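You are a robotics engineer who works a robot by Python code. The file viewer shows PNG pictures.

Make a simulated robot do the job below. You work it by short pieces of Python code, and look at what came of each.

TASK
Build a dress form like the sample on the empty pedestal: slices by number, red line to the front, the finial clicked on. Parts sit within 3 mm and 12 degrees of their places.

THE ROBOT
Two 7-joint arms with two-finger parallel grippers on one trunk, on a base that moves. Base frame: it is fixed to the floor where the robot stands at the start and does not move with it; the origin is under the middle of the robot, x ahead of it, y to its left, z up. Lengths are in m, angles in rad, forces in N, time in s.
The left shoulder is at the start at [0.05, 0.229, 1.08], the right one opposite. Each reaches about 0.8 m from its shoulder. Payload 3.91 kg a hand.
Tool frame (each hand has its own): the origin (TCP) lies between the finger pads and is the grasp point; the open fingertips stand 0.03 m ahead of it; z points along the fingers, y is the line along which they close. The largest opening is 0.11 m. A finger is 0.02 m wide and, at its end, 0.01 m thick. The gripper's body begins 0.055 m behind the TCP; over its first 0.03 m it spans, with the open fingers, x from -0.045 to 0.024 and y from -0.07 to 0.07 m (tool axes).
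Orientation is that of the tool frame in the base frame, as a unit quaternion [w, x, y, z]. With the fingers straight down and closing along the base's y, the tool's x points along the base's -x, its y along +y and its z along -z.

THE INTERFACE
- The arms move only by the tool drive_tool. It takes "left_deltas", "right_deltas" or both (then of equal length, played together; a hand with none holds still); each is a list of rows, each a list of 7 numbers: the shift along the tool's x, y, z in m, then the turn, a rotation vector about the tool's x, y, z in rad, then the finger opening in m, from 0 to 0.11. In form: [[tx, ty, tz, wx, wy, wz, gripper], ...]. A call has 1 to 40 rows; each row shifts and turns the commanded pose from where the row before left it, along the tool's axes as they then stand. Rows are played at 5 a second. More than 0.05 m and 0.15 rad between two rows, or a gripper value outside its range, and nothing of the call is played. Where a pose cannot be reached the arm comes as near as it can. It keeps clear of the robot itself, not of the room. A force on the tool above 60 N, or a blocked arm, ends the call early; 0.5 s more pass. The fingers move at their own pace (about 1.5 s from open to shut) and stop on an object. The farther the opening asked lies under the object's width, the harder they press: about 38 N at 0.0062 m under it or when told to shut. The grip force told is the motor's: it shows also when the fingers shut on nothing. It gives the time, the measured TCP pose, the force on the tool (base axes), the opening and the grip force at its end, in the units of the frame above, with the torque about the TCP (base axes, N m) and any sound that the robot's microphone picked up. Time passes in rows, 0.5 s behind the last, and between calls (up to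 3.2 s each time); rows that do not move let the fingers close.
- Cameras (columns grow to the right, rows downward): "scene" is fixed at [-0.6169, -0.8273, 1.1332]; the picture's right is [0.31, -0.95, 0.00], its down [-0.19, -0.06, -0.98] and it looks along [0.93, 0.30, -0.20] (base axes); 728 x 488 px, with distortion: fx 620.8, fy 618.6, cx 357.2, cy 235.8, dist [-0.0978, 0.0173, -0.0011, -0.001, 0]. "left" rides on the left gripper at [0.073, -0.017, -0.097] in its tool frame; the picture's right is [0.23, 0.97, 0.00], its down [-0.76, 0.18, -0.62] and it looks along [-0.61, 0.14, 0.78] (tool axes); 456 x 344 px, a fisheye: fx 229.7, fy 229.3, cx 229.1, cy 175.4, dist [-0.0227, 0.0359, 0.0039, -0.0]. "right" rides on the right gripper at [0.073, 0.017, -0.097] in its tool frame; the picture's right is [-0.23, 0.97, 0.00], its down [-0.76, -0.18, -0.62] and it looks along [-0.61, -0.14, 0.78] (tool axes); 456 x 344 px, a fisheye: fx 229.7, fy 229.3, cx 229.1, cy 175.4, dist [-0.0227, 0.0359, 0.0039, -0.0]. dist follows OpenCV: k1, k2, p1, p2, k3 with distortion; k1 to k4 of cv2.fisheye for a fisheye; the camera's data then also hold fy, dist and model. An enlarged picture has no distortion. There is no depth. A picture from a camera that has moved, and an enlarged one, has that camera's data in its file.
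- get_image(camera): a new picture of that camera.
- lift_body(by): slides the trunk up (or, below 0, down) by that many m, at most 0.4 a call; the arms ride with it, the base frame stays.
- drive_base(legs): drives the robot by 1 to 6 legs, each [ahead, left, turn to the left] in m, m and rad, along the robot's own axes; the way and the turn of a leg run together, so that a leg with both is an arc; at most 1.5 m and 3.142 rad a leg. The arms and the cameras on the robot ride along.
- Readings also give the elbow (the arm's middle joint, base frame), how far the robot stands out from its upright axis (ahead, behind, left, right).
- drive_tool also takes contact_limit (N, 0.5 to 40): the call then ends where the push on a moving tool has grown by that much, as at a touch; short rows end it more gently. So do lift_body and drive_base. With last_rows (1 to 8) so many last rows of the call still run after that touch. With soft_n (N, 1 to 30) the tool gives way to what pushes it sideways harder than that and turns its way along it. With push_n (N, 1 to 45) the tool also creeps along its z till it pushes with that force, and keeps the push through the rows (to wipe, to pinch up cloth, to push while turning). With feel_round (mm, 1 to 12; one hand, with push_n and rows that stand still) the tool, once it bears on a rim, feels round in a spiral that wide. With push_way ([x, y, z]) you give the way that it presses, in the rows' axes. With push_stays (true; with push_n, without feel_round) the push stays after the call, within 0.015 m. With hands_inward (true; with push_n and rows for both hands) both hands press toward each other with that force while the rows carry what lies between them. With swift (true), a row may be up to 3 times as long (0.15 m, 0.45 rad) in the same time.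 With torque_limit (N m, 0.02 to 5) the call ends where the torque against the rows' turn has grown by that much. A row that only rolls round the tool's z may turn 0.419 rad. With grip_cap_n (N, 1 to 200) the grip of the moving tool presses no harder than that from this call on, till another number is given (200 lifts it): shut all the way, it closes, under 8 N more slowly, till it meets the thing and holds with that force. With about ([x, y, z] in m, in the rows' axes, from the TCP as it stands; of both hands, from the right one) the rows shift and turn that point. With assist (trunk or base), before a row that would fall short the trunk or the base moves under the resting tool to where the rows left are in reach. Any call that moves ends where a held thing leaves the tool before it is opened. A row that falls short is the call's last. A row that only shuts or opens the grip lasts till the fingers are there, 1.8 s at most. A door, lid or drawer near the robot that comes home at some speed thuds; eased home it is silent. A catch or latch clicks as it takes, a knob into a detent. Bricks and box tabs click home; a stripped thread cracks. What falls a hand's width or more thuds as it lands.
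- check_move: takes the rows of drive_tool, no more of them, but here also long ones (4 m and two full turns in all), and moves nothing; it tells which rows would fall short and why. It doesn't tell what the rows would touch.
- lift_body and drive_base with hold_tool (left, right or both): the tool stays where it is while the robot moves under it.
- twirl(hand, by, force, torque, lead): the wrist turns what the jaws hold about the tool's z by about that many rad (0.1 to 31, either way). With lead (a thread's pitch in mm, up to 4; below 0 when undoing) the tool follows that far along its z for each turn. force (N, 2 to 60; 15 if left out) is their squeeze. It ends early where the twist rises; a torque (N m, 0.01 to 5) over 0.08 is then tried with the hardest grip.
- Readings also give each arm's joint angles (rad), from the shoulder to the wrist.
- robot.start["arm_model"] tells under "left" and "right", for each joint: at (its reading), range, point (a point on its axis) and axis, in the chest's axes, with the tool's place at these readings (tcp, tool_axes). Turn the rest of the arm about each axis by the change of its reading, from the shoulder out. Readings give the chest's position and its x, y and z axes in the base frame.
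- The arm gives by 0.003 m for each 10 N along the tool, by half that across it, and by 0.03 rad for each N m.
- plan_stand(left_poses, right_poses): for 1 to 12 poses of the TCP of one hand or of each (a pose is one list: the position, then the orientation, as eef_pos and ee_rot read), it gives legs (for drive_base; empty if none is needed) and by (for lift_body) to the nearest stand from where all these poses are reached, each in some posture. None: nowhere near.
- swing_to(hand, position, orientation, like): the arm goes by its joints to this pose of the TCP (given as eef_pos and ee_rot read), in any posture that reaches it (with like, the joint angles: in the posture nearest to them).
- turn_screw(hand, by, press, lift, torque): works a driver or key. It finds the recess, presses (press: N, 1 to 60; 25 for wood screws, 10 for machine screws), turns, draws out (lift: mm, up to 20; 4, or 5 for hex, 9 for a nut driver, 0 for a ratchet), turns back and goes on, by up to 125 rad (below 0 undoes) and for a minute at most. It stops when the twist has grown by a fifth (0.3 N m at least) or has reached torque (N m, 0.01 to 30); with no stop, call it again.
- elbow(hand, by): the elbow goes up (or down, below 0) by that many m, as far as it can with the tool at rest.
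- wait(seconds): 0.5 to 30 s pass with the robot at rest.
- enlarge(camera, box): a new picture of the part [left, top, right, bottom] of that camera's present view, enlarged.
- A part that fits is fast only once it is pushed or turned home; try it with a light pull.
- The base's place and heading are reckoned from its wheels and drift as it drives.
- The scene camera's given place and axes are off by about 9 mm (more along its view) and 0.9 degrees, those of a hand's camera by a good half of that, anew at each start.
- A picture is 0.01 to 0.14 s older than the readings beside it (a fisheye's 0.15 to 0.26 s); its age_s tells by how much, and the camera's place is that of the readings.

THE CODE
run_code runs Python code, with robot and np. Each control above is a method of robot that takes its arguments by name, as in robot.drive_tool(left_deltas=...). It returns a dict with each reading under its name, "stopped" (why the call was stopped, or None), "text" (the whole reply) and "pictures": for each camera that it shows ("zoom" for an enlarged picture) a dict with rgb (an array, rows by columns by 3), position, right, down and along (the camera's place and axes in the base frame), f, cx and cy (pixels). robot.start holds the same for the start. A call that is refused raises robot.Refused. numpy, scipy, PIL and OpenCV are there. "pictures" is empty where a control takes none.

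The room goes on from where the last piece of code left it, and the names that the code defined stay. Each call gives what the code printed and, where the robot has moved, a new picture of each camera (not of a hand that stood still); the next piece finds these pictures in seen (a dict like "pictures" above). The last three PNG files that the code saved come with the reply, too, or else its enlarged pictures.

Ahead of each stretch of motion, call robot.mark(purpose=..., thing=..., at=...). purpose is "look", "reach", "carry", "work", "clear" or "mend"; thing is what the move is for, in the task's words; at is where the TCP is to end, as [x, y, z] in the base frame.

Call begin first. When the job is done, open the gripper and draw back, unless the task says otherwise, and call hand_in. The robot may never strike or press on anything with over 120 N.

Request:
begin()

```text
The code runs in /workdir/runs/start0.
t: 0.0
left_eef_pos: [0.4797, 0.0085, 1.1135]
left_ee_rot: [0.0, 0.0, 1.0, 0.0]
left_ft_force: [-0.9, -0.8, -0.3]
left_wrist_torque: [0.04, -0.01, 0.01]
left_grip_width: 0.1098
left_finger_force: 0.1
left_joint angles: [1.855, 0.11, -1.239, 1.155, 1.702, -2.011, 1.126]
left_elbow: [0.3451, 0.2449, 1.1714]
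right_eef_pos: [0.3323, -0.3478, 1.0772]
right_ee_rot: [-0.001, 0.0, 1.0, 0.001]
right_ft_force: [-0.1, 0.3, 0.7]
right_wrist_torque: [0.01, 0.0, 0.02]
right_grip_width: 0.11
right_finger_force: 0.0
right_joint angles: [-0.065, 2.035, 0.452, 2.019, -0.99, 1.676, -2.538]
right_elbow: [0.0779, -0.5016, 1.2247]
trunk travel left (down, up): [-0.3, 0.203]
robot x, y, heading: [0.0, 0.0005, 0.002]
stands out: [0.526, 0.295, 0.315, 0.576]
chest position: [-0.0015, -0.0005, 1.0806]
chest axes: [[1.0, 0.0, 0.0], [0.0, 1.0, 0.0], [0.0, 0.0, 1.0]]
at 0 s; pictures: scene, right, left
```

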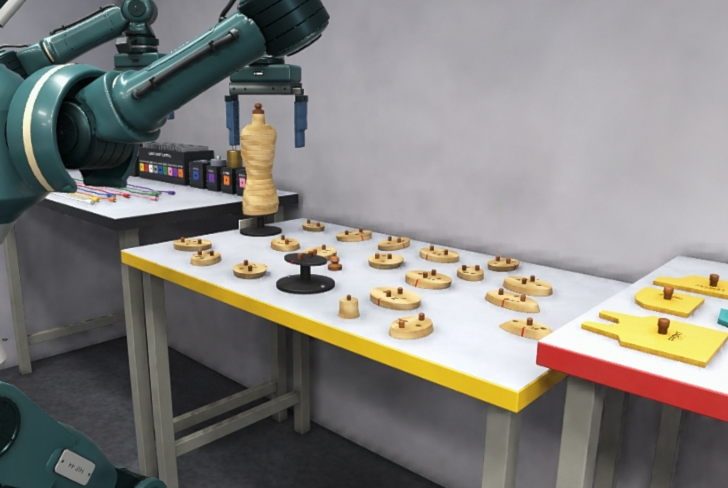

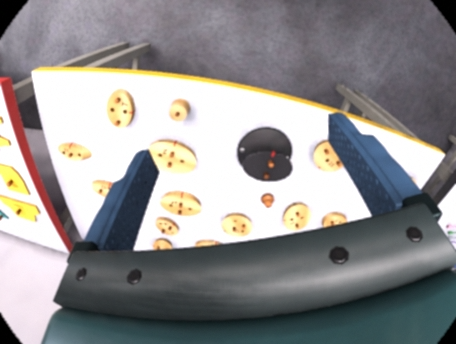

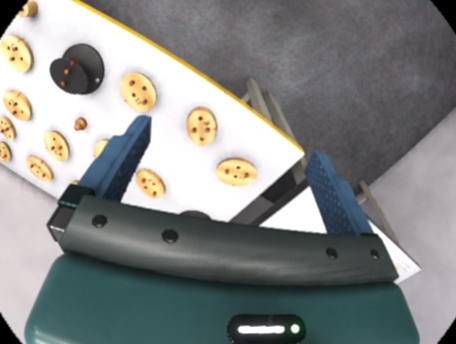

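```python
import numpy as np, cv2, json
from PIL import Image
s=robot.start
print(s.keys())
print(s['arm_model'])
for k,v in s['pictures'].items():
    print(k,{a:b for a,b in v.items() if a!='rgb'})
r=robot.enlarge(camera='scene',box=[200,90,330,250])
print(r.keys(), r['text'])
z=r['pictures']['zoom']; print({a:b for a,b in z.items() if a!='rgb'}, z['rgb'].shape)
r=robot.enlarge(camera='scene',box=[160,210,380,330])
r=robot.enlarge(camera='scene',box=[330,220,570,360])
```

```text
dict_keys(['stopped', 'text', 't', 'left_eef_pos', 'left_ee_rot', 'left_ft_force', 'left_wrist_torque', 'left_grip_width', 'left_finger_force', 'left_joint angles', 'left_elbow', 'right_eef_pos', 'right_ee_rot', 'right_ft_force', 'right_wrist_torque', 'right_grip_width', 'right_finger_force', 'right_joint angles', 'right_elbow', 'trunk travel left (down, up)', 'robot x, y, heading', 'stands out', 'chest position', 'chest axes', 'pictures', 'arm_model'])
{'left': {'at': [1.85598, 0.10961, -1.23883, 1.15576, 1.70152, -2.0101, 1.12486], 'range': [[-1.15192, 2.96706], [-0.40143, 2.56563], [-2.56563, 2.56563], [0.03491, 2.51327], [-2.86234, 2.86234], [-2.00713, 2.00713], [-3.00197, 3.00197]], 'point': [[0.05, 0.1646, 0.0], [0.05, 0.229, 0.0], [0.1387, 0.2392, 0.026], [0.3459, 0.2441, 0.0935], [0.4008, 0.1754, 0.1367], [0.4807, 0.009, 0.2235], [0.4807, 0.009, 0.1685]], 'axis': [[0.0, -1.0, 0.0], [-0.2813, 0.0, 0.9596], [-0.9539, -0.1095, -0.2796], [0.3001, -0.3239, -0.8972], [-0.3916, 0.8159, -0.4255], [-0.9015, -0.4327, -0.0001], [-0.0002, 0.0002, 1.0]], 'slides': [False, False, False, False, False, False, False], 'tcp': [0.4808, 0.0089, 0.0335], 'tool_axes': [[-1.0, -0.0016, -0.0002], [-0.0016, 1.0, -0.0002], [0.0002, -0.0002, -1.0]]}, 'right': {'at': [-0.06493, 2.03453, 0.45117, 2.01987, -0.99013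, 1.67499, -2.53753], 'range': [[-1.15192, 2.96706], [-0.40143, 2.56563], [-2.56563, 2.56563], [0.03491, 2.51327], [-2.86234, 2.86234], [-2.00713, 2.00713], [-3.00197, 3.00197]], 'point': [[0.05, -0.1646, 0.0], [0.05, -0.229, 0.0], [0.0527, -0.3122, 0.0415], [0.0775, -0.5024, 0.145], [0.1647, -0.4626, 0.1659], [0.3318, -0.3476, 0.1871], [0.3318, -0.3476, 0.1321]], 'axis': [[0.0, -1.0, 0.0], [-0.9979, 0.0, 0.065], [0.0291, -0.8944, 0.4464], [-0.3828, 0.4026, 0.8315], [0.8192, 0.564, 0.1041], [-0.5671, 0.8237, -0.0001], [0.0002, 0.0, -1.0]], 'slides': [False, False, False, False, False, False, False], 'tcp': [0.3318, -0.3476, -0.0029], 'tool_axes': [[-1.0, 0.0011, -0.0002], [0.0011, 1.0, 0.0], [0.0002, 0.0, -1.0]]}}
scene {'position': array([-0.6169, -0.8273,  1.1332]), 'right': array([ 0.3107, -0.9505,  0.    ]), 'down': array([-0.193 , -0.0631, -0.9792]), 'along': array([ 0.9307,  0.3042, -0.203 ]), 'f': 620.8, 'cx': 357.2, 'cy': 235.8, 'fy': 618.6, 'dist': array([-0.0978,  0.0173, -0.0011, -0.001 ,  0.    ]), 'model': 'radial', 'age_s': 0.082}
right {'position': array([ 0.2588, -0.33  ,  1.1748]), 'right': array([2.296e-01, 9.733e-01, 7.000e-04]), 'down': array([ 0.7614, -0.1801,  0.6227]), 'along': array([ 0.6063, -0.1425, -0.7824]), 'f': 229.7, 'cx': 229.1, 'cy': 175.4, 'fy': 229.3, 'dist': array([-0.0227,  0.0359,  0.0039, -0.    ]), 'model': 'fisheye', 'age_s': 0.186}
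left {'position': array([ 0.4066, -0.0083,  1.2097]), 'right': array([-2.282e-01,  9.736e-01, -5.000e-04]), 'down': array([0.7623, 0.1791, 0.622 ]), 'along': array([ 0.6057,  0.1416, -0.783 ]), 'f': 229.7, 'cx': 229.1, 'cy': 175.4, 'fy': 229.3, 'dist': array([-0.0227,  0.0359,  0.0039, -0.    ]), 'model': 'fisheye', 'age_s': 0.185}
dict_keys(['stopped', 'text', '2.99 times; it has an f, cx and cy of its own', 'pictures']) 2.99 times; it has an f, cx and cy of its own
{'position': array([-0.6169, -0.8273,  1.1332]), 'right': array([ 0.3107, -0.9505,  0.    ]), 'down': array([-0.193 , -0.0631, -0.9792]), 'along': array([ 0.9307,  0.3042, -0.203 ]), 'f': 1858.1, 'cx': 642.3, 'cy': 442.3, 'age_s': 0.082} (485, 728, 3)
at 0 s; pictures: 002_zoom.png, 003_zoom.png, 004_zoom.png
```

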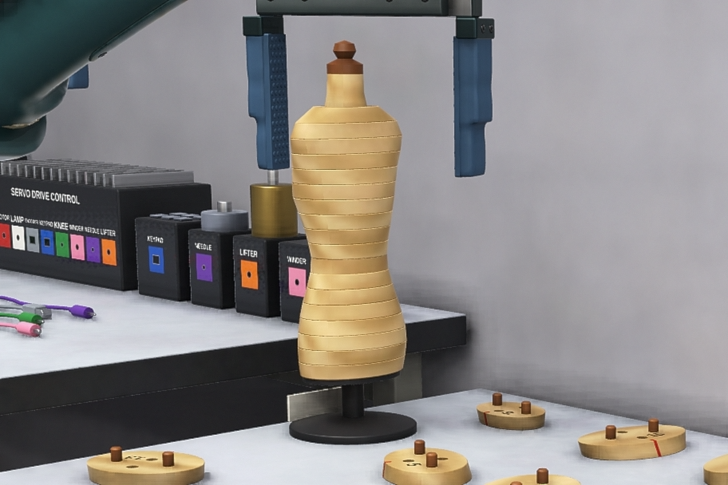

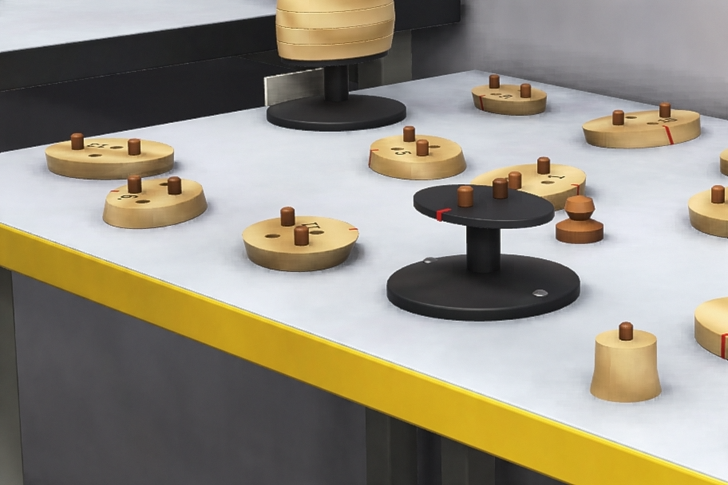

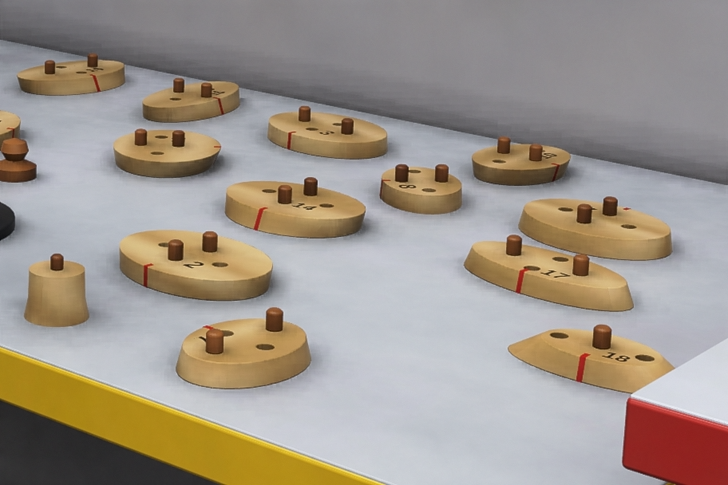

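```python
r=robot.enlarge(camera='right',box=[40,70,210,200])
r=robot.enlarge(camera='right',box=[130,130,300,260])
r=robot.enlarge(camera='right',box=[220,110,390,240])
```

```text
at 0 s; pictures: 005_zoom.png, 006_zoom.png, 007_zoom.png
```

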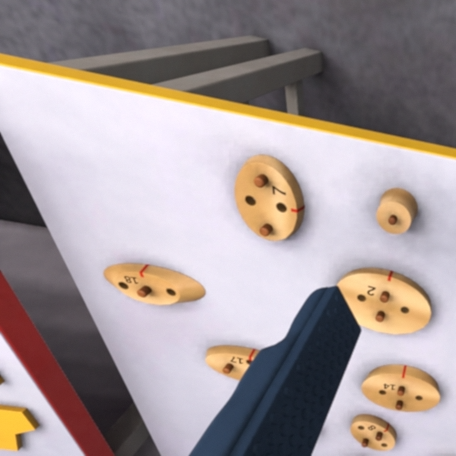

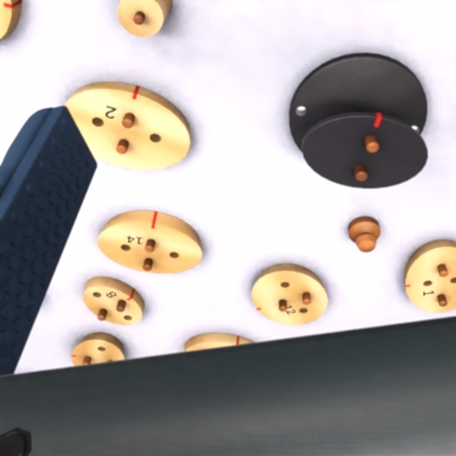

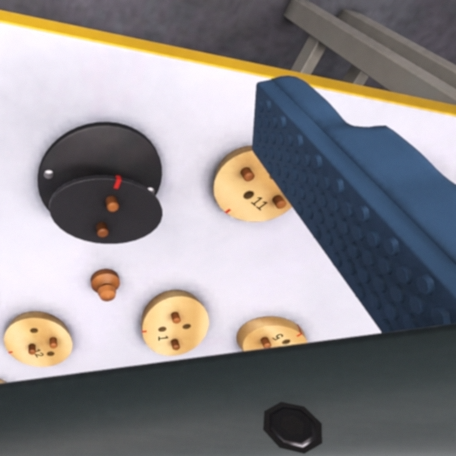

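```python
r=robot.enlarge(camera='left',box=[0,0,170,130])
r=robot.enlarge(camera='left',box=[0,80,170,210])
r=robot.enlarge(camera='left',box=[110,70,280,220])
```

```text
at 0 s; pictures: 008_zoom.png, 009_zoom.png, 010_zoom.png
```

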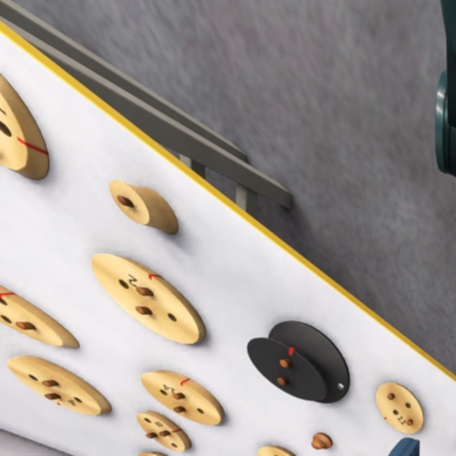

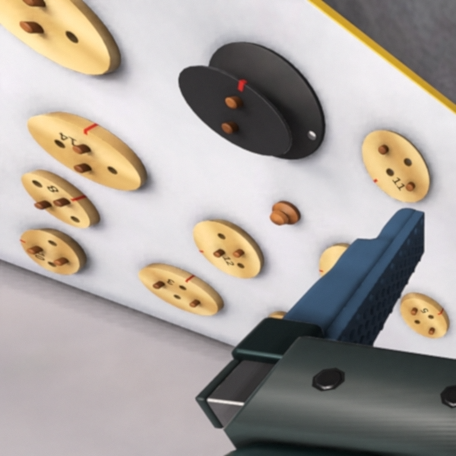

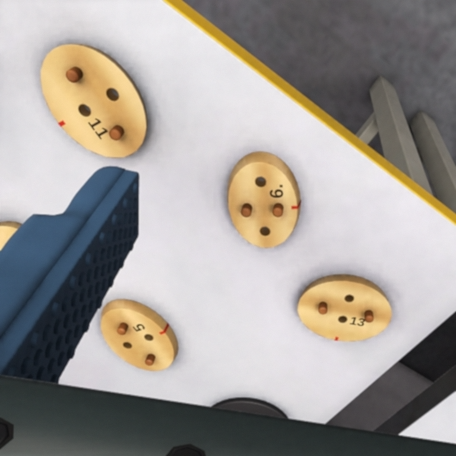

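```python
from scipy.spatial.transform import Rotation as Rot
from scipy.optimize import least_squares
import pickle, os
print(os.getcwd(), os.listdir('.'))
def save(img,name):
    Image.fromarray(np.ascontiguousarray(img).astype(np.uint8)).save(name)
def camR(p): return np.array([p['right'],p['down'],p['along']])
def proj(p,X):
    X=np.atleast_2d(X); Y=(X-p['position'])@camR(p).T
    m=p.get('model')
    x=Y[:,0]/Y[:,2]; y=Y[:,1]/Y[:,2]
    if m=='radial':
        k1,k2,p1,p2,k3=p['dist']; r2=x*x+y*y; g=1+k1*r2+k2*r2**2+k3*r2**3
        x,y=x*g+2*p1*x*y+p2*(r2+2*x*x), y*g+p1*(r2+2*y*y)+2*p2*x*y
    elif m=='fisheye':
        rr=np.hypot(Y[:,0],Y[:,1])+1e-12; th=np.arctan2(rr,Y[:,2]); k=p['dist']
        td=th*(1+k[0]*th**2+k[1]*th**4+k[2]*th**6+k[3]*th**8)
        x=Y[:,0]/rr*td; y=Y[:,1]/rr*td
    return np.c_[p['f']*x+p['cx'], p.get('fy',p['f'])*y+p['cy']]
def ray(p,uv):
    uv=np.atleast_2d(np.array(uv,float)); m=p.get('model')
    K=np.array([[p['f'],0,p['cx']],[0,p.get('fy',p['f']),p['cy']],[0,0,1]])
    if m=='radial': xy=cv2.undistortPoints(uv.reshape(-1,1,2),K,np.array(p['dist'])).reshape(-1,2)
    elif m=='fisheye': xy=cv2.fisheye.undistortPoints(uv.reshape(-1,1,2),K,np.array(p['dist'])).reshape(-1,2)
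    else: xy=(uv-K[:2,2])/[K[0,0],K[1,1]]
    d=np.c_[xy,np.ones(len(xy))]@camR(p)
    return d/np.linalg.norm(d,axis=1)[:,None]
def onz(p,uv,z):
    d=ray(p,uv); t=(z-p['position'][2])/d[:,2]
    return p['position']+d*t[:,None]
def tri(obs):
    A=np.zeros((3,3));b=np.zeros(3)
    for p,uv in obs:
        d=ray(p,uv)[0]; M=np.eye(3)-np.outer(d,d); A+=M; b+=M@p['position']
    X=np.linalg.solve(A,b)
    return X,[np.linalg.norm(np.cross(X-p['position'],ray(p,uv)[0])) for p,uv in obs]
def zoom(cam,box):
    r=robot.enlarge(camera=cam,box=[int(b) for b in box]); return r['pictures']['zoom']
P0=s['pictures']
Z={}
Z['s_ped']=zoom('scene',[250,230,371,311])
Z['s_s1']=zoom('scene',[200,170,321,251])
Z['s_s2']=zoom('scene',[200,95,321,176])
for k in Z: print(k,{a:b for a,b in Z[k].items() if a!='rgb'})
```

```text
/workdir/runs/start0 ['now.json', '.link', '.new', '.mark', '.shown', 'printed.txt', 'pics']
s_ped {'position': array([-0.6169, -0.8273,  1.1332]), 'right': array([ 0.3107, -0.9505,  0.    ]), 'down': array([-0.193 , -0.0631, -0.9792]), 'along': array([ 0.9307,  0.3042, -0.203 ]), 'f': 3691.9, 'cx': 642.9, 'cy': 34.4, 'age_s': 0.082}
s_s1 {'position': array([-0.6169, -0.8273,  1.1332]), 'right': array([ 0.3107, -0.9505,  0.    ]), 'down': array([-0.193 , -0.0631, -0.9792]), 'along': array([ 0.9307,  0.3042, -0.203 ]), 'f': 3679.8, 'cx': 940.2, 'cy': 393.8, 'age_s': 0.082}
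s_s2 {'position': array([-0.6169, -0.8273,  1.1332]), 'right': array([ 0.3107, -0.9505,  0.    ]), 'down': array([-0.193 , -0.0631, -0.9792]), 'along': array([ 0.9307,  0.3042, -0.203 ]), 'f': 3644.1, 'cx': 936.2, 'cy': 837.6, 'age_s': 0.082}
at 0 s; pictures: 011_zoom.png, 012_zoom.png, 013_zoom.png
```

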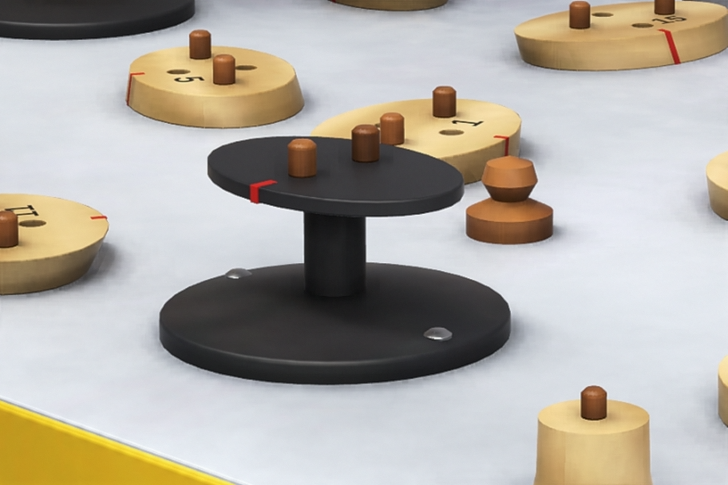

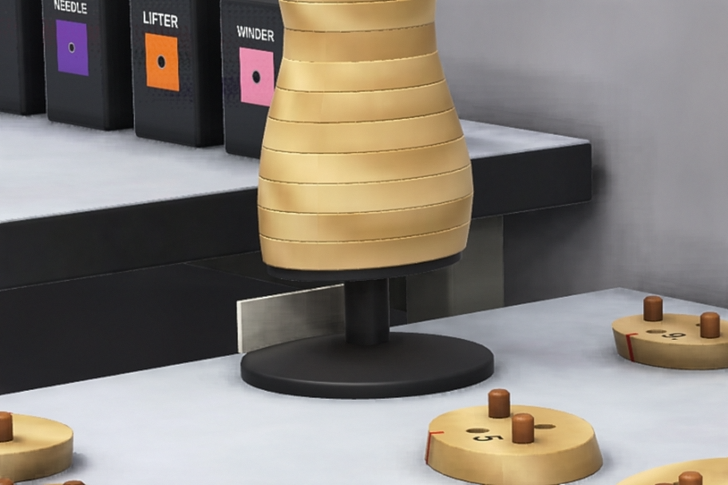

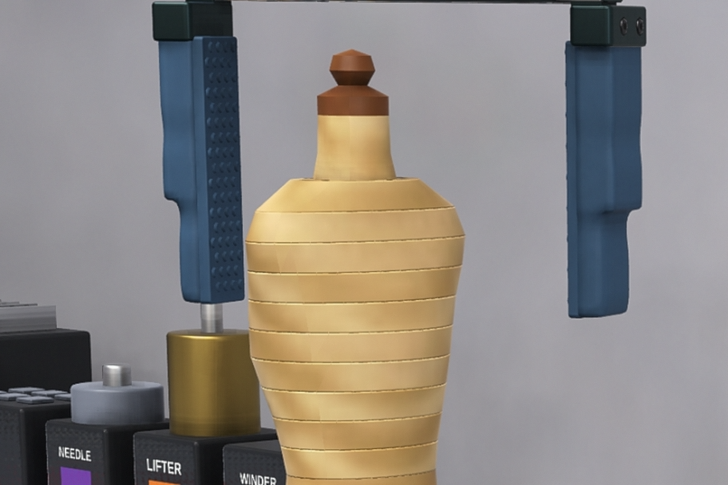

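```python
Z['r_ped']=zoom('right',[225,120,305,210])
Z['l_ped']=zoom('left',[40,35,120,135])
for k in ['r_ped','l_ped']: print(k,{a:b for a,b in Z[k].items() if a!='rgb'},Z[k]['rgb'].shape)
```

```text
r_ped {'position': array([ 0.2588, -0.33  ,  1.1748]), 'right': array([2.296e-01, 9.733e-01, 7.000e-04]), 'down': array([ 0.7614, -0.1801,  0.6227]), 'along': array([ 0.6063, -0.1425, -0.7824]), 'f': 1097.5, 'cx': 45.2, 'cy': 281.7, 'age_s': 0.186} (456, 456, 3)
l_ped {'position': array([ 0.4066, -0.0083,  1.2097]), 'right': array([-2.282e-01,  9.736e-01, -5.000e-04]), 'down': array([0.7623, 0.1791, 0.622 ]), 'along': array([ 0.6057,  0.1416, -0.783 ]), 'f': 606.6, 'cx': 772.0, 'cy': 573.4, 'age_s': 0.185} (456, 456, 3)
at 0 s; pictures: 014_zoom.png, 015_zoom.png
```

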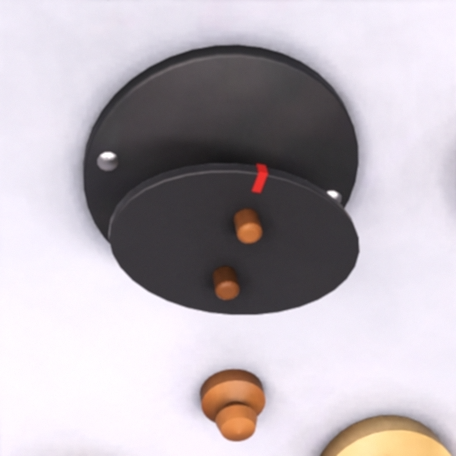

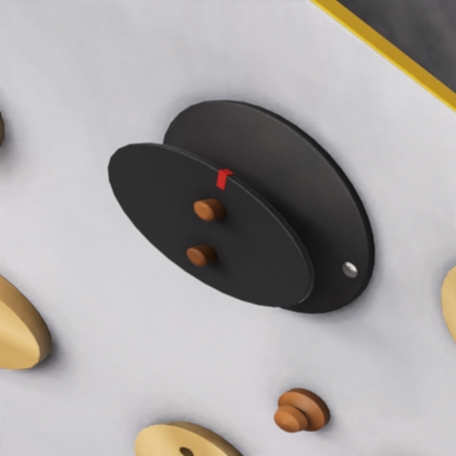

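```python
def T3(a,b,c):
    o=[(Z['s_ped'],a),(Z['r_ped'],b),(Z['l_ped'],c)]
    print(np.round(tri(o)[0],4),np.round(tri(o)[1],4),'| rl',np.round(tri(o[1:])[0],4),np.round(tri(o[1:])[1],4),'| sr',np.round(tri(o[:2])[0],4))
T3((302,142),(249,231),(203,210))
T3((366,128),(227,289),(195,256))
T3((510,159),(236,426),(286,420))
T3((256,184),(262,172),(222,177))
o=[(Z['s_ped'],(238,273)),(Z['r_ped'],(333,196)),(Z['l_ped'],(350,269))];print(tri(o))
o=[(Z['s_ped'],(438,333)),(Z['r_ped'],(107,160))];print(tri(o))
```

```text
[ 0.5317 -0.3133  0.8247] [0.0165 0.0073 0.0098] | rl [ 0.5311 -0.3092  0.8146] [0.0003 0.0003] | sr [ 0.5238 -0.3195  0.8342]
[ 0.5592 -0.3261  0.8242] [0.0167 0.0072 0.0099] | rl [ 0.5582 -0.3216  0.8151] [0.0007 0.0007] | sr [ 0.5521 -0.3316  0.833 ]
[ 0.6859 -0.3326  0.7822] [0.0187 0.0074 0.0115] | rl [ 0.6854 -0.3277  0.7725] [0.0016 0.0016] | sr [ 0.6779 -0.3384  0.7917]
[ 0.5135 -0.3043  0.8141] [0.0155 0.0082 0.0085] | rl [ 0.513  -0.3006  0.8036] [0.0011 0.0011] | sr [ 0.5046 -0.3107  0.8237]
(array([ 0.5651384 , -0.27154606,  0.76654961]), [np.float64(0.01624550847226496), np.float64(0.007849900180723873), np.float64(0.00900432957344517)])
(array([ 0.5193312 , -0.37131256,  0.77100844]), [np.float64(0.010667671995928983), np.float64(0.010667671995928938)])
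at 0 s; pictures: none, as the robot has not moved
```

```python
import time
def tiles(cam,x0,y0,x1,y1,w,h,sx,sy):
    out=[]
    for y in np.arange(y0,y1-h+sy,sy):
        for x in np.arange(x0,x1-w+sx,sx):
            W,H=(728,488) if cam=='scene' else (456,344)
            xx=min(x,W-w); yy=min(y,H-h)
            out.append(zoom(cam,[xx,yy,xx+w,yy+h]))
    return out
def ortho(pics,z,x0,x1,y0,y1,res):
    # image: up = +x, left = +y
    xs=np.arange(x1,x0,-res); ys=np.arange(y1,y0,-res)
    Yg,Xg=np.meshgrid(ys,xs); P=np.c_[Xg.ravel(),Yg.ravel(),np.full(Xg.size,z)]
    out=np.zeros((len(xs),len(ys),3),np.uint8); best=np.full(Xg.shape,-1.0)
    for p in pics:
        uv=proj(p,P).astype(np.float32); h,w=p['rgb'].shape[:2]
        u=uv[:,0].reshape(Xg.shape); v=uv[:,1].reshape(Xg.shape)
        m=np.minimum(np.minimum(u,w-1-u),np.minimum(v,h-1-v))
        sc=np.where(m>0,np.minimum(m,20)*p['f'],-1)
        im=cv2.remap(p['rgb'],u,v,cv2.INTER_LINEAR)
        k=sc>best; out[k]=im[k]; best[k]=sc[k]
    return out
t0=time.time()
TS=tiles('scene',110,195,580,370,120,80,100,60)
TR=tiles('right',45,75,430,262,76,76,56,56)
TL=tiles('left',0,0,290,235,76,76,56,56)
print(len(TS),len(TR),len(TL),time.time()-t0)
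save(ortho(TR,0.765,0.3,1.1,-0.8,0.3,0.001),'oR.png')
save(ortho(TL,0.765,0.3,1.1,-0.8,0.3,0.001),'oL.png')
save(ortho(TS,0.785,0.3,1.1,-0.8,0.3,0.001),'oS.png')
```

```text
15 21 20 32.2844123840332
at 0 s; pictures: oR.png, oL.png, oS.png
```

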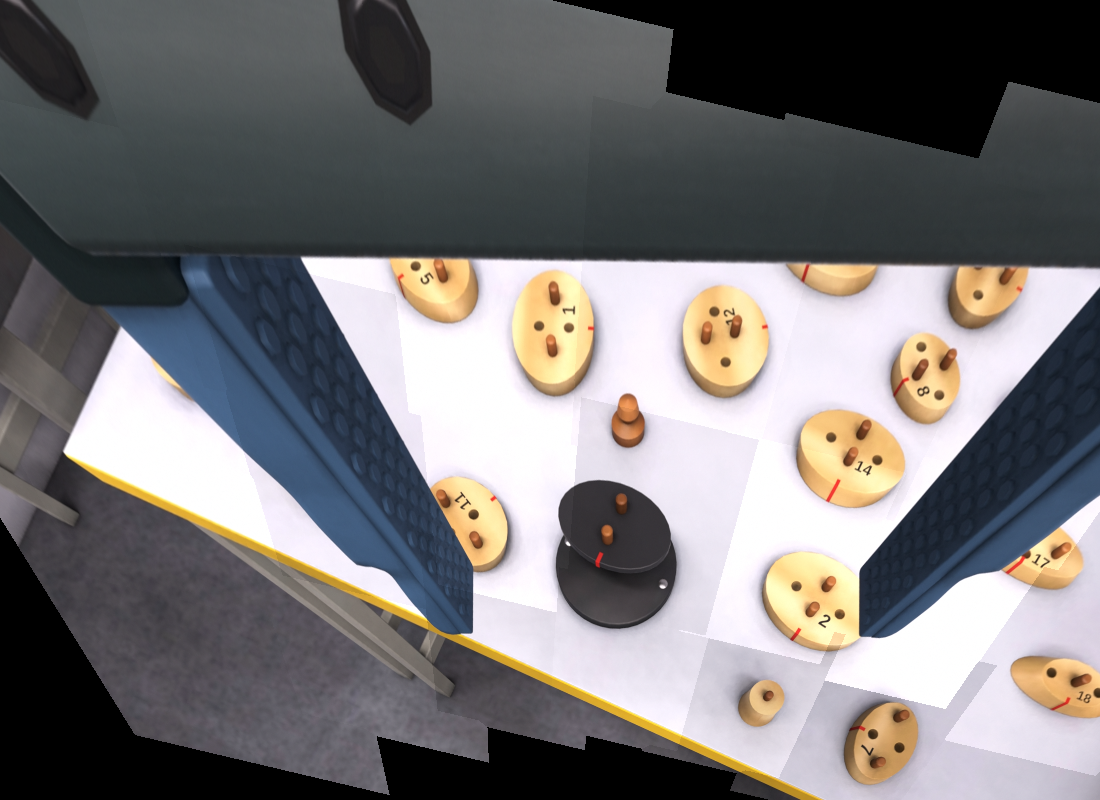

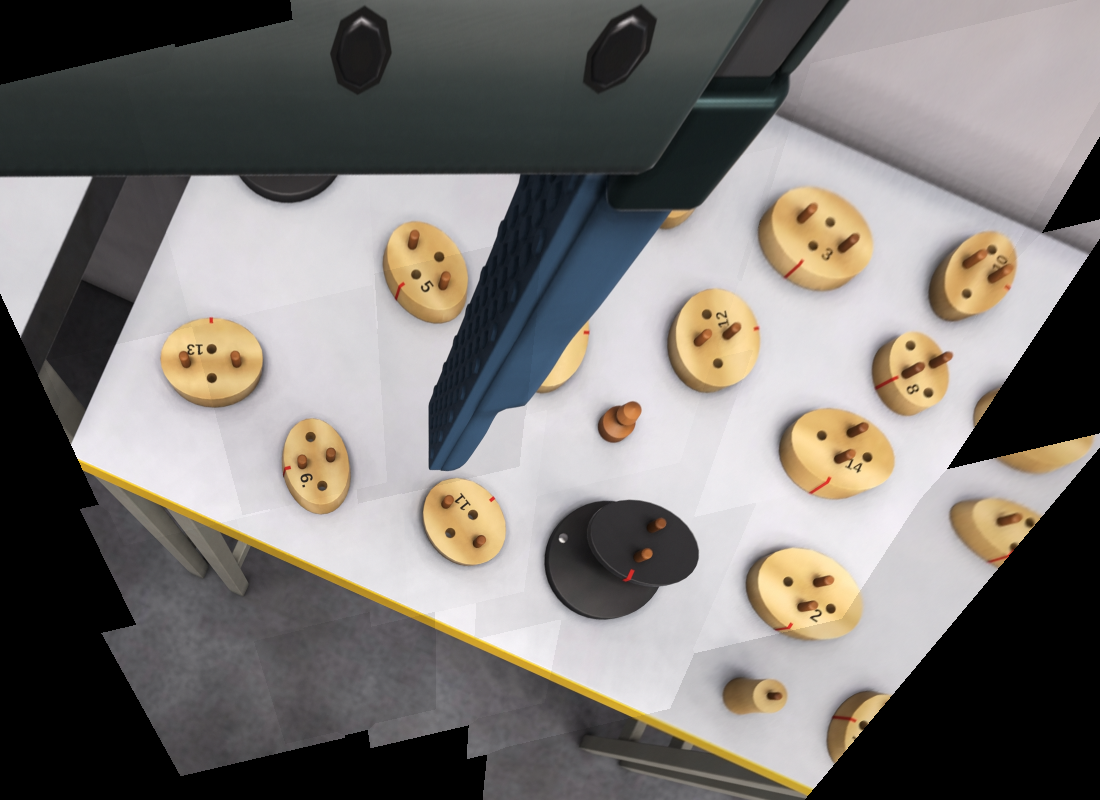

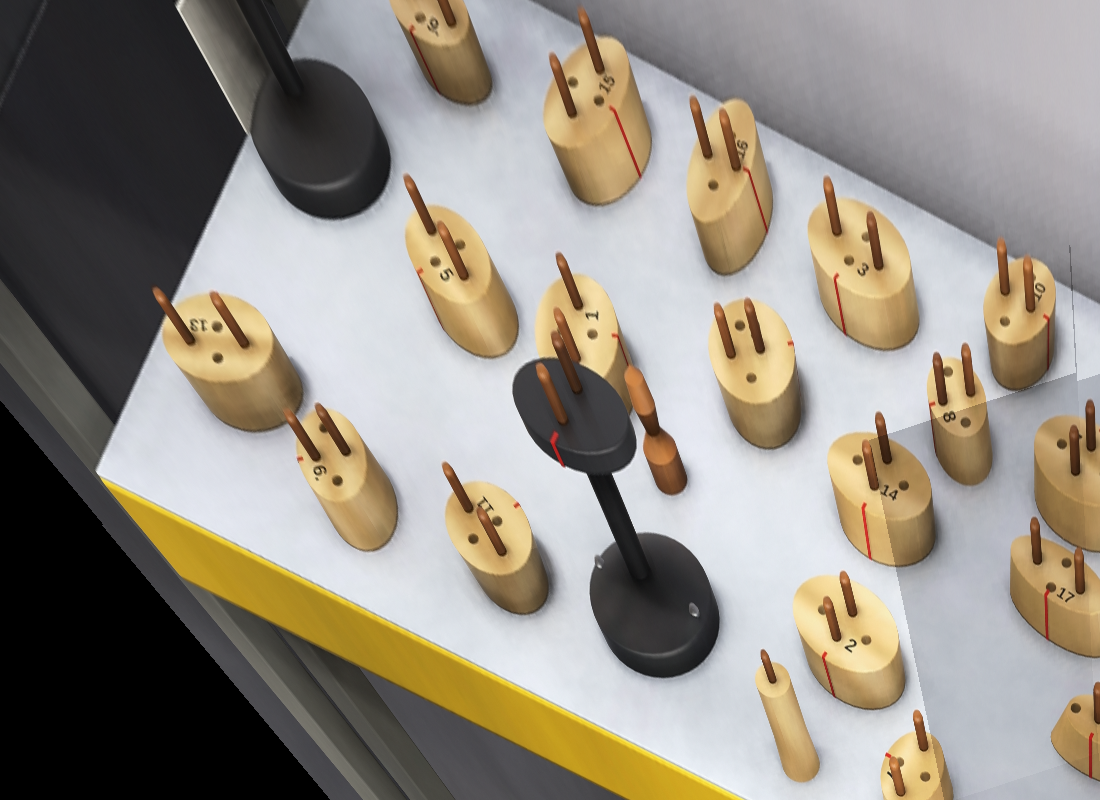

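```python
Z['s_low']=zoom('scene',[0,245,364,488])
Z['s_up']=zoom('scene',[0,0,364,243])
Z['s_r']=zoom('scene',[440,230,640,363])
def quat(R): 
    q=Rot.from_matrix(R).as_quat(); return [float(q[3]),float(q[0]),float(q[1]),float(q[2])]
def qR(q): return Rot.from_quat([q[1],q[2],q[3],q[0]]).as_matrix()
R0=np.diag([-1.,1,-1])
def Rz(a): return Rot.from_euler('z',a).as_matrix()
def Ry(a): return Rot.from_euler('y',a).as_matrix()
def Rx(a): return Rot.from_euler('x',a).as_matrix()
for P in [[1.1,-0.12,0.775],[0.86,-0.52,0.775],[0.83,-0.68,0.775],[0.77,-0.25,0.775]]:
    for h in ['left','right']:
        r=robot.plan_stand(**{h+'_poses':[P+quat(Rz(-0.43)@R0)]})
        print(P,h,r['text'])
```

```text
[1.1, -0.12, 0.775] left legs: [[0.3, 0.0, 0.0], [0.0, 0.0, -1.571]]
by: -0.1
[1.1, -0.12, 0.775] right legs: [[0.3, -0.075, 0.0], [0.0, 0.0, 1.047]]
by: -0.1
[0.86, -0.52, 0.775] left legs: [[0.15, -0.375, 0.0], [0.0, 0.0, -1.571]]
by: -0.1
[0.86, -0.52, 0.775] right legs: [[0.225, -0.225, 0.0], [0.0, 0.0, 1.047]]
by: -0.1
[0.83, -0.68, 0.775] left legs: [[0.15, -0.375, 0.0], [0.0, 0.0, -1.571]]
by: -0.1
[0.83, -0.68, 0.775] right legs: [[0.15, -0.375, 0.0], [0.0, 0.0, 1.047]]
by: -0.1
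[0.77, -0.25, 0.775] left legs: [[0.225, -0.15, 0.0], [0.0, 0.0, -0.524]]
by: 0.0
[0.77, -0.25, 0.775] right legs: [[0.3, 0.075, 0.0]]
by: 0.0
at 0 s; pictures: scene, 072_zoom.png, 073_zoom.png, 074_zoom.png
```

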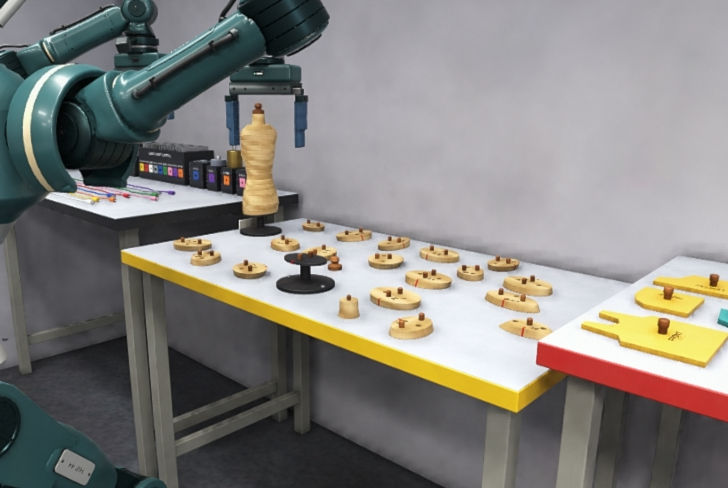

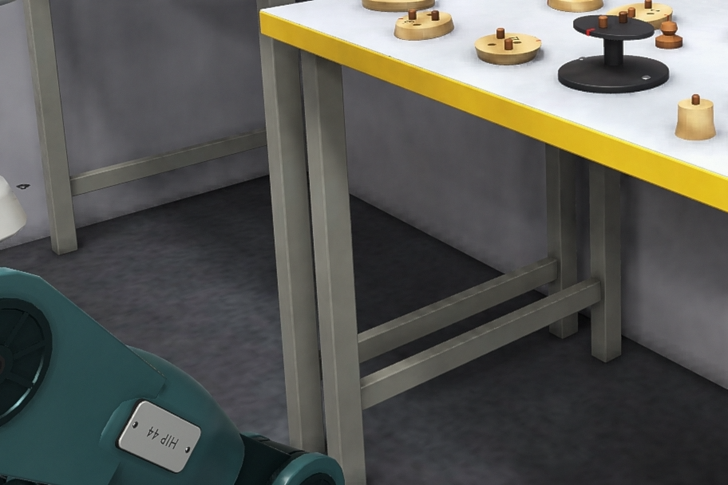

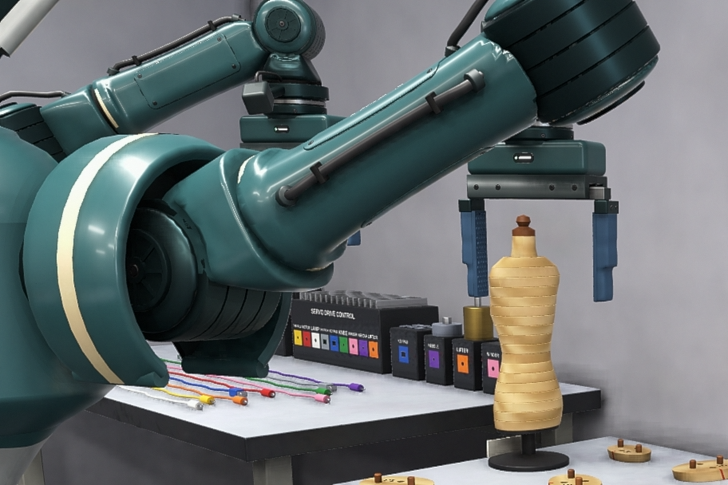

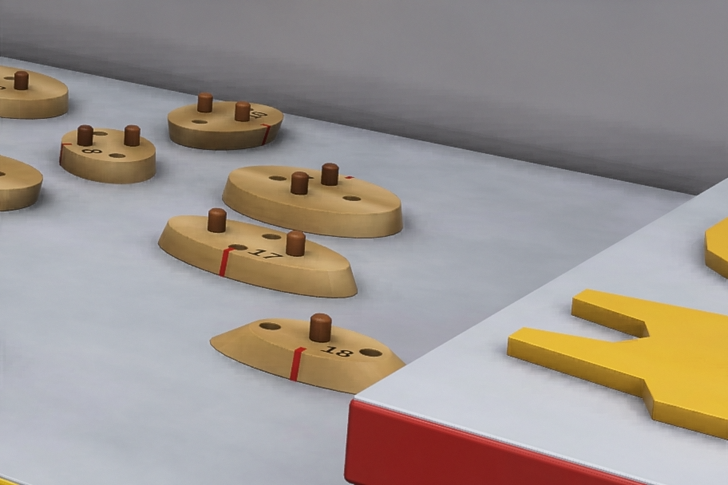

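```python
def onplane(p,uv,n,c):
    d=ray(p,uv); t=(c-p['position']@n)/(d@n); return p['position']+d*t[:,None]
v=np.array([0.6,0.8,0.])
for k,uv in [('s_low',(25,210)),('s_low',(8,180)),('s_low',(40,278)),('s_low',(240,430)),('s_low',(343,480)),('s_up',(100,400)),('s_up',(60,440)),('s_up',(30,455)),('s_up',(10,484))]:
    print(k,uv,np.round(onplane(Z[k],uv,v,0),3),np.round(onplane(Z[k],uv,np.array([0,1.,0]),-0.06),3))
TH=np.radians(-24.7); eA=np.array([np.cos(TH),np.sin(TH),0]); eL=np.array([-np.sin(TH),np.cos(TH),0])
for d in [0.8,0.85,0.9,0.95,1.0,1.05]:
    L=list(eA*d+eL*0.17+[0,0,0.8])+quat(Rz(TH)@R0); Rr=list(eA*d-eL*0.29+[0,0,0.8])+quat(Rz(TH)@R0)
    r=robot.plan_stand(left_poses=[[float(a) for a in L]],right_poses=[[float(a) for a in Rr]])
    print(d,r['text'].replace('\n',' '), (np.array(r['legs'][0][:2])@eA[:2] if r.get('legs') else None))
Z['s_w']=zoom('scene',[0,170,200,400])
```

```text
s_low (25, 210) [[ 0.047 -0.035  0.766]] [[ 0.027 -0.06   0.778]]
s_low (8, 180) [[ 0.04  -0.03   0.793]] [[ 0.015 -0.06   0.806]]
s_low (40, 278) [[ 0.051 -0.038  0.707]] [[ 0.032 -0.06   0.718]]
s_low (240, 430) [[ 0.163 -0.122  0.519]] [[ 0.231 -0.06   0.465]]
s_low (343, 480) [[ 0.234 -0.175  0.433]] [[ 0.384 -0.06   0.309]]
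s_up (100, 400) [[ 0.11  -0.082  0.999]] [[ 0.132 -0.06   0.995]]
s_up (60, 440) [[ 0.085 -0.064  0.97 ]] [[ 0.089 -0.06   0.969]]
s_up (30, 455) [[ 0.068 -0.051  0.96 ]] [[ 0.06  -0.06   0.962]]
s_up (10, 484) [[ 0.056 -0.042  0.94 ]] [[ 0.04  -0.06   0.944]]
0.8 legs: [[0.3, -0.15, 0.0], [0.0, 0.0, -0.262]] by: -0.1 0.335232514328178
0.85 legs: [[0.3, -0.15, 0.0], [0.0, 0.0, -0.524]] by: -0.1 0.335232514328178
0.9 legs: [[0.3, -0.225, 0.0], [0.0, 0.0, -0.524]] by: -0.1 0.3665725448632588
0.95 legs: [[0.3, -0.225, 0.0], [0.0, 0.0, -0.524]] by: -0.1 0.3665725448632588
1.0 legs: None by: None None
1.05 legs: None by: None None
at 0 s; pictures: scene, 090_zoom.png
```

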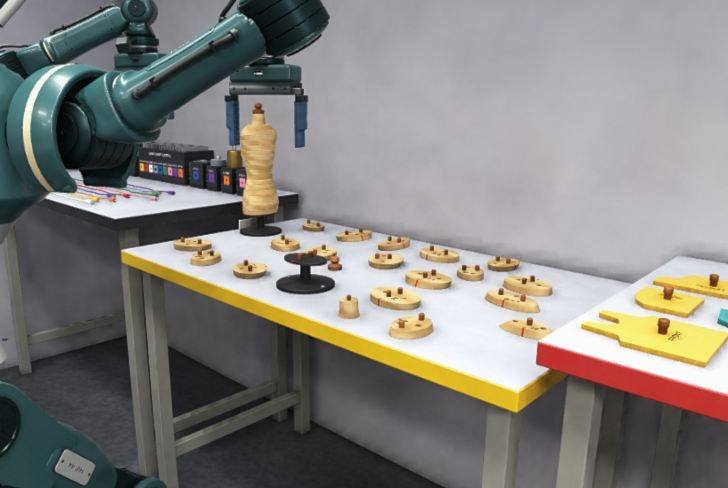

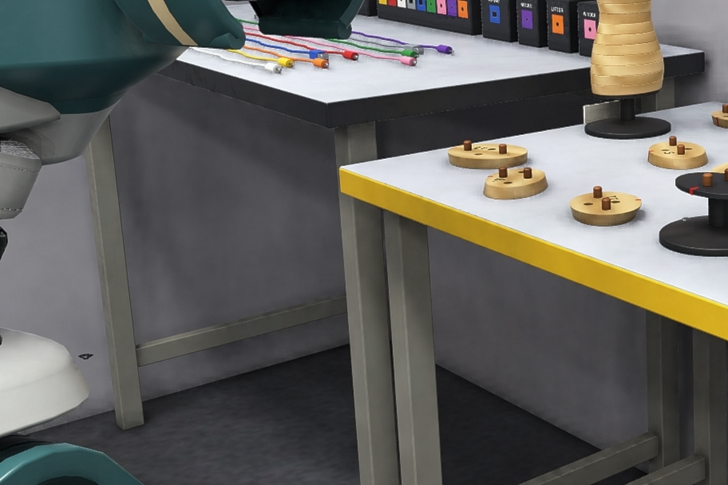

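```python
def o2w(uv,z): return np.array([1.1-uv[1]*0.001,0.3-uv[0]*0.001,z])
oR={'1a':(539,326),'1b':(569,328),'12a':(714,312),'12b':(725,362),'14a':(831,437),'14b':(877,460),'2a':(796,586),'2b':(840,615),'8a':(921,346),'8b':(939,395),'7a':(872,734),'7b':(899,747),'11a':(473,514),'5a':(416,266),'10a':(978,295),'18a':(1052,672)}
oL={'12a':(707,314),'12b':(718,364),'14a':(822,435),'14b':(867,457),'2a':(788,581),'2b':(831,608),'8a':(910,345),'8b':(928,393),'11a':(472,514),'11b':(450,533),'5a':(416,274),'5b':(439,257),'10a':(967,293),'10b':(991,250),'3a':(813,246),'3b':(830,222),'6a':(310,437),'6b':(322,486),'13a':(211,349),'13b':(211,378)}
oS={'1b':(592,334),'12a':(740,325),'12b':(751,378),'14a':(857,460),'14b':(903,485),'2b':(866,640),'8a':(947,371),'8b':(965,422),'7b':(925,776),'11a':(497,521),'11b':(473,538),'5a':(435,261),'5b':(460,244),'10a':(1005,321),'3a':(849,260),'6b':(337,480),'13a':(217,326),'13b':(217,357),'15a':(572,82),'15b':(599,100),'16a':(713,185),'17a':(1051,587),'17b':(1066,562),'18a':(1075,707),'4a':(1061,443)}
OB=[]  # cam, name, dir in camera axes
def camdir(p,d): d=camR(p)@d; return d/np.linalg.norm(d)
for cam,D,z in [('right',oR,0.765),('left',oL,0.765),('scene',oS,0.785)]:
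    for k,uv in D.items(): OB.append((cam,'h'+k,camdir(P0[cam],o2w(uv,z)-P0[cam]['position'])))
for nm,(a,b,c) in {'pf':((302,142),(249,231),(203,210)),'pr':((366,128),(227,289),(195,256)),'fin':((510,159),(236,426),(286,420))}.items():
    for cam,k,uv in [('scene','s_ped',a),('right','r_ped',b),('left','l_ped',c)]: OB.append((cam,nm,camdir(P0[cam],ray(Z[k],uv)[0])))
names=sorted({o[1] for o in OB}); cams=['scene','right','left']
def ortn(M): u,_,vt=np.linalg.svd(M); return u@vt
def unpack(x):
    C={c:(P0[c]['position']+x[6*i:6*i+3], ortn(camR(P0[c]))@Rot.from_rotvec(x[6*i+3:6*i+6]).as_matrix().T) for i,c in enumerate(cams)}
    return C,x[18],x[19:].reshape(-1,3)
def res(x):
    C,h,X=unpack(x); r=[]
    for c,n,d in OB:
        y=C[c][1]@(X[names.index(n)]-C[c][0]); y/=np.linalg.norm(y)
        r+=list((y-d)/(0.0004 if c=='scene' else 0.001))
    for i,n in enumerate(names):
        if n[0]=='h': r.append((X[i,2]-h)/0.0001)
    for i,c in enumerate(cams):
        k=1 if c=='scene' else 0.55
        r+=list(x[6*i:6*i+3]/(0.006*k))+list(x[6*i+3:6*i+6]/(0.010*k))
    return np.array(r)
X0=[]
for n in names:
    c,_,d=[o for o in OB if o[1]==n][0]; d=camR(P0[c]).T@d; z=0.765 if n[0]=='h' else 0.81
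    X0.append(P0[c]['position']+d*(z-P0[c]['position'][2])/d[2])
sol=least_squares(res,np.r_[np.zeros(18),0.76,np.ravel(X0)])
C0,h0,XX=unpack(sol.x); print(sol.cost,h0); print(np.round(sol.x[:18].reshape(3,6),4))
HP=dict(zip(names,XX))
for n in names: print(n,np.round(HP[n],4))
for n in names:
    if n[-1]=='a' and n[:-1]+'b' in HP: print(n,round(np.linalg.norm(HP[n]-HP[n[:-1]+'b']),4))
cov=np.linalg.inv(sol.jac.T@sol.jac); print('sd h',cov[18,18]**.5)
def fix0(p,cam):
    q=dict(p); q['position']=C0[cam][0]; q['right'],q['down'],q['along']=C0[cam][1]; return q
TSc=[fix0(p,'scene') for p in TS]; TRc=[fix0(p,'right') for p in TR]; TLc=[fix0(p,'left') for p in TL]
save(ortho(TSc,h0,0.25,1.15,-0.9,0.3,0.001),'oS.png')
```

```text
16.265165218729287 0.7537617446346291
[[-0.0003  0.0049 -0.005  -0.0142  0.0094  0.0084]
 [ 0.0019 -0.0031 -0.0056 -0.0054  0.001   0.0015]
 [-0.0018  0.0016  0.0071  0.0027  0.0008 -0.0026]]
fin [ 0.6873 -0.3326  0.7687]
h10a [ 0.8173 -0.6892  0.7538]
h10b [ 0.862  -0.7141  0.7538]
h11a [ 0.5906 -0.1762  0.7538]
h11b [ 0.5709 -0.1532  0.7538]
h12a [ 0.7971 -0.4201  0.7538]
h12b [ 0.7456 -0.4312  0.7538]
h13a [0.7633 0.0949 0.7538]
h13b [0.7331 0.095  0.7538]
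h14a [ 0.6709 -0.5387  0.7538]
h14b [ 0.648  -0.5857  0.7538]
h15a [ 1.0221 -0.2542  0.7538]
h15b [ 1.0066 -0.2807  0.7538]
h16a [ 0.9319 -0.3937  0.7538]
h17a [ 0.5539 -0.7384  0.7538]
h17b [ 0.5799 -0.7538  0.7538]
h18a [ 0.4333 -0.7644  0.7538]
h1a [ 0.7812 -0.2425  0.7538]
h1b [ 0.7791 -0.2725  0.7538]
h2a [ 0.5197 -0.5036  0.7538]
h2b [ 0.4909 -0.5482  0.7538]
h3a [ 0.8673 -0.5304  0.7538]
h3b [ 0.8919 -0.5479  0.7538]
h4a [ 0.6993 -0.7478  0.7538]
h5a [ 0.8402 -0.1183  0.7538]
h5b [ 0.8579 -0.1426  0.7538]
h6a [ 0.6713 -0.008   0.7538]
h6b [ 0.6202 -0.0202  0.7538]
h7a [ 0.3697 -0.5812  0.7538]
h7b [ 0.3565 -0.6089  0.7538]
h8a [ 0.7641 -0.6303  0.7538]
h8b [ 0.7144 -0.6489  0.7538]
pf [ 0.5309 -0.3141  0.8114]
pr [ 0.5585 -0.3266  0.8114]
h10a 0.0511
h11a 0.0303
h12a 0.0527
h13a 0.0302
h14a 0.0522
h15a 0.0307
h17a 0.0303
h1a 0.0301
h2a 0.0532
h3a 0.0302
h5a 0.0301
h6a 0.0525
h7a 0.0307
h8a 0.053
sd h 0.003255442648368426
at 0 s; pictures: oS.png
```

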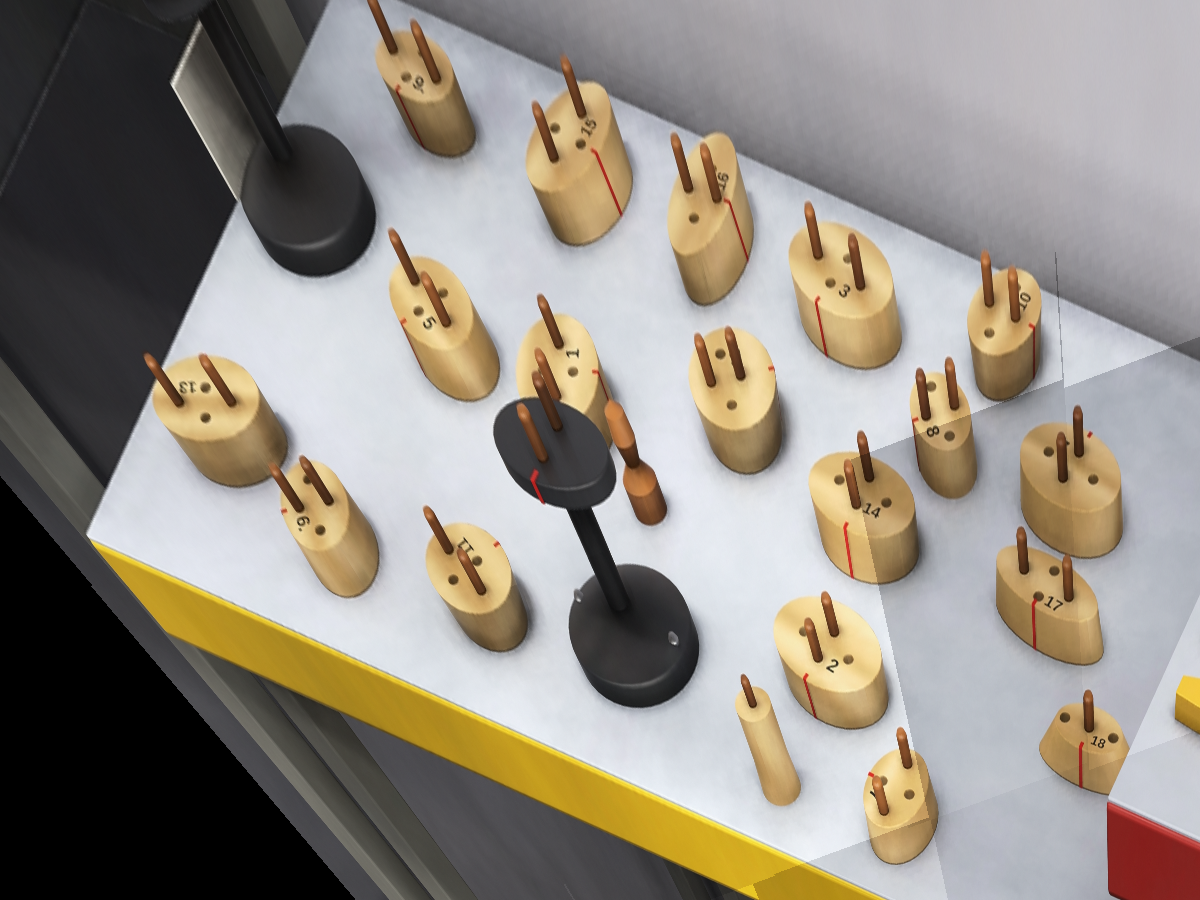

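```python
Zc={k:fix0(v,{'s':'scene','r':'right','l':'left'}[k[0]]) for k,v in Z.items()}
# pedestal axis
pc=(HP['pf']+HP['pr'])/2; print('ped',pc, np.degrees(np.arctan2(*(HP['pf']-HP['pr'])[1::-1])))
def z_at(p,uv,xy):
    d=ray(p,uv)[0]; t=((np.array(xy)-p['position'][:2])@d[:2])/(d[:2]@d[:2]); X=p['position']+t*d; return np.round(X,4)
v=pc[:2]-C0['scene'][0][:2]; v/=np.linalg.norm(v)
print('peg top',z_at(Zc['s_ped'],(302,142),HP['pf'][:2]),'peg base front',z_at(Zc['s_ped'],(302,178),HP['pf'][:2]-v*0.005), 'peg w', z_at(Zc['s_ped'],(287,160),HP['pf'][:2]),z_at(Zc['s_ped'],(317,160),HP['pf'][:2]))
print('base L,R',z_at(Zc['s_ped'],(160,316),pc[:2]),z_at(Zc['s_ped'],(511,314),pc[:2]),'bottom front',z_at(Zc['s_ped'],(335,384),pc[:2]-v*0.06))
# sample
for z in [0.742,0.745,0.748]:
    a=onz(Zc['s_s1'],[(240,366),(494,358),(367,398)],z); print(z,np.round(a,4),np.linalg.norm(a[0]-a[1]))
print(np.round(onz(P0['left'],[(0,0)],0.745),3))
save(cv2.resize(Z['s_s1']['rgb'][0:300,230:500],None,fx=3,fy=3,interpolation=cv2.INTER_CUBIC),'a.png')
save(cv2.resize(Z['s_s2']['rgb'][30:485,220:490],None,fx=2.5,fy=2.5,interpolation=cv2.INTER_CUBIC),'b.png')
Z['r_red']=zoom('right',[0,50,110,270]); save(Z['r_red']['rgb'],'c.png')
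```

```text
ped [ 0.54472486 -0.32035685  0.81143492] 155.52013294859898
peg top [ 0.531  -0.3142  0.8116] peg base front [ 0.5264 -0.3162  0.7999] peg w [ 0.5288 -0.3094  0.8052] [ 0.5331 -0.319   0.8051]
base L,R [ 0.5175 -0.2649  0.7469] [ 0.5667 -0.3789  0.7458] bottom front [ 0.4896 -0.3439  0.7391]
0.742 [[ 0.9711  0.0752  0.742 ]
 [ 1.0345 -0.0337  0.742 ]
 [ 0.9284 -0.017   0.742 ]] 0.12599952284267796
0.745 [[ 0.9587  0.0682  0.745 ]
 [ 1.0217 -0.0398  0.745 ]
 [ 0.9164 -0.0233  0.745 ]] 0.12502063595069884
0.748 [[ 0.9464  0.0612  0.748 ]
 [ 1.0089 -0.0459  0.748 ]
 [ 0.9044 -0.0295  0.748 ]] 0.12404174905871991
[[ 0.377 -0.567  0.745]]
at 0 s; pictures: a.png, b.png, c.png
```

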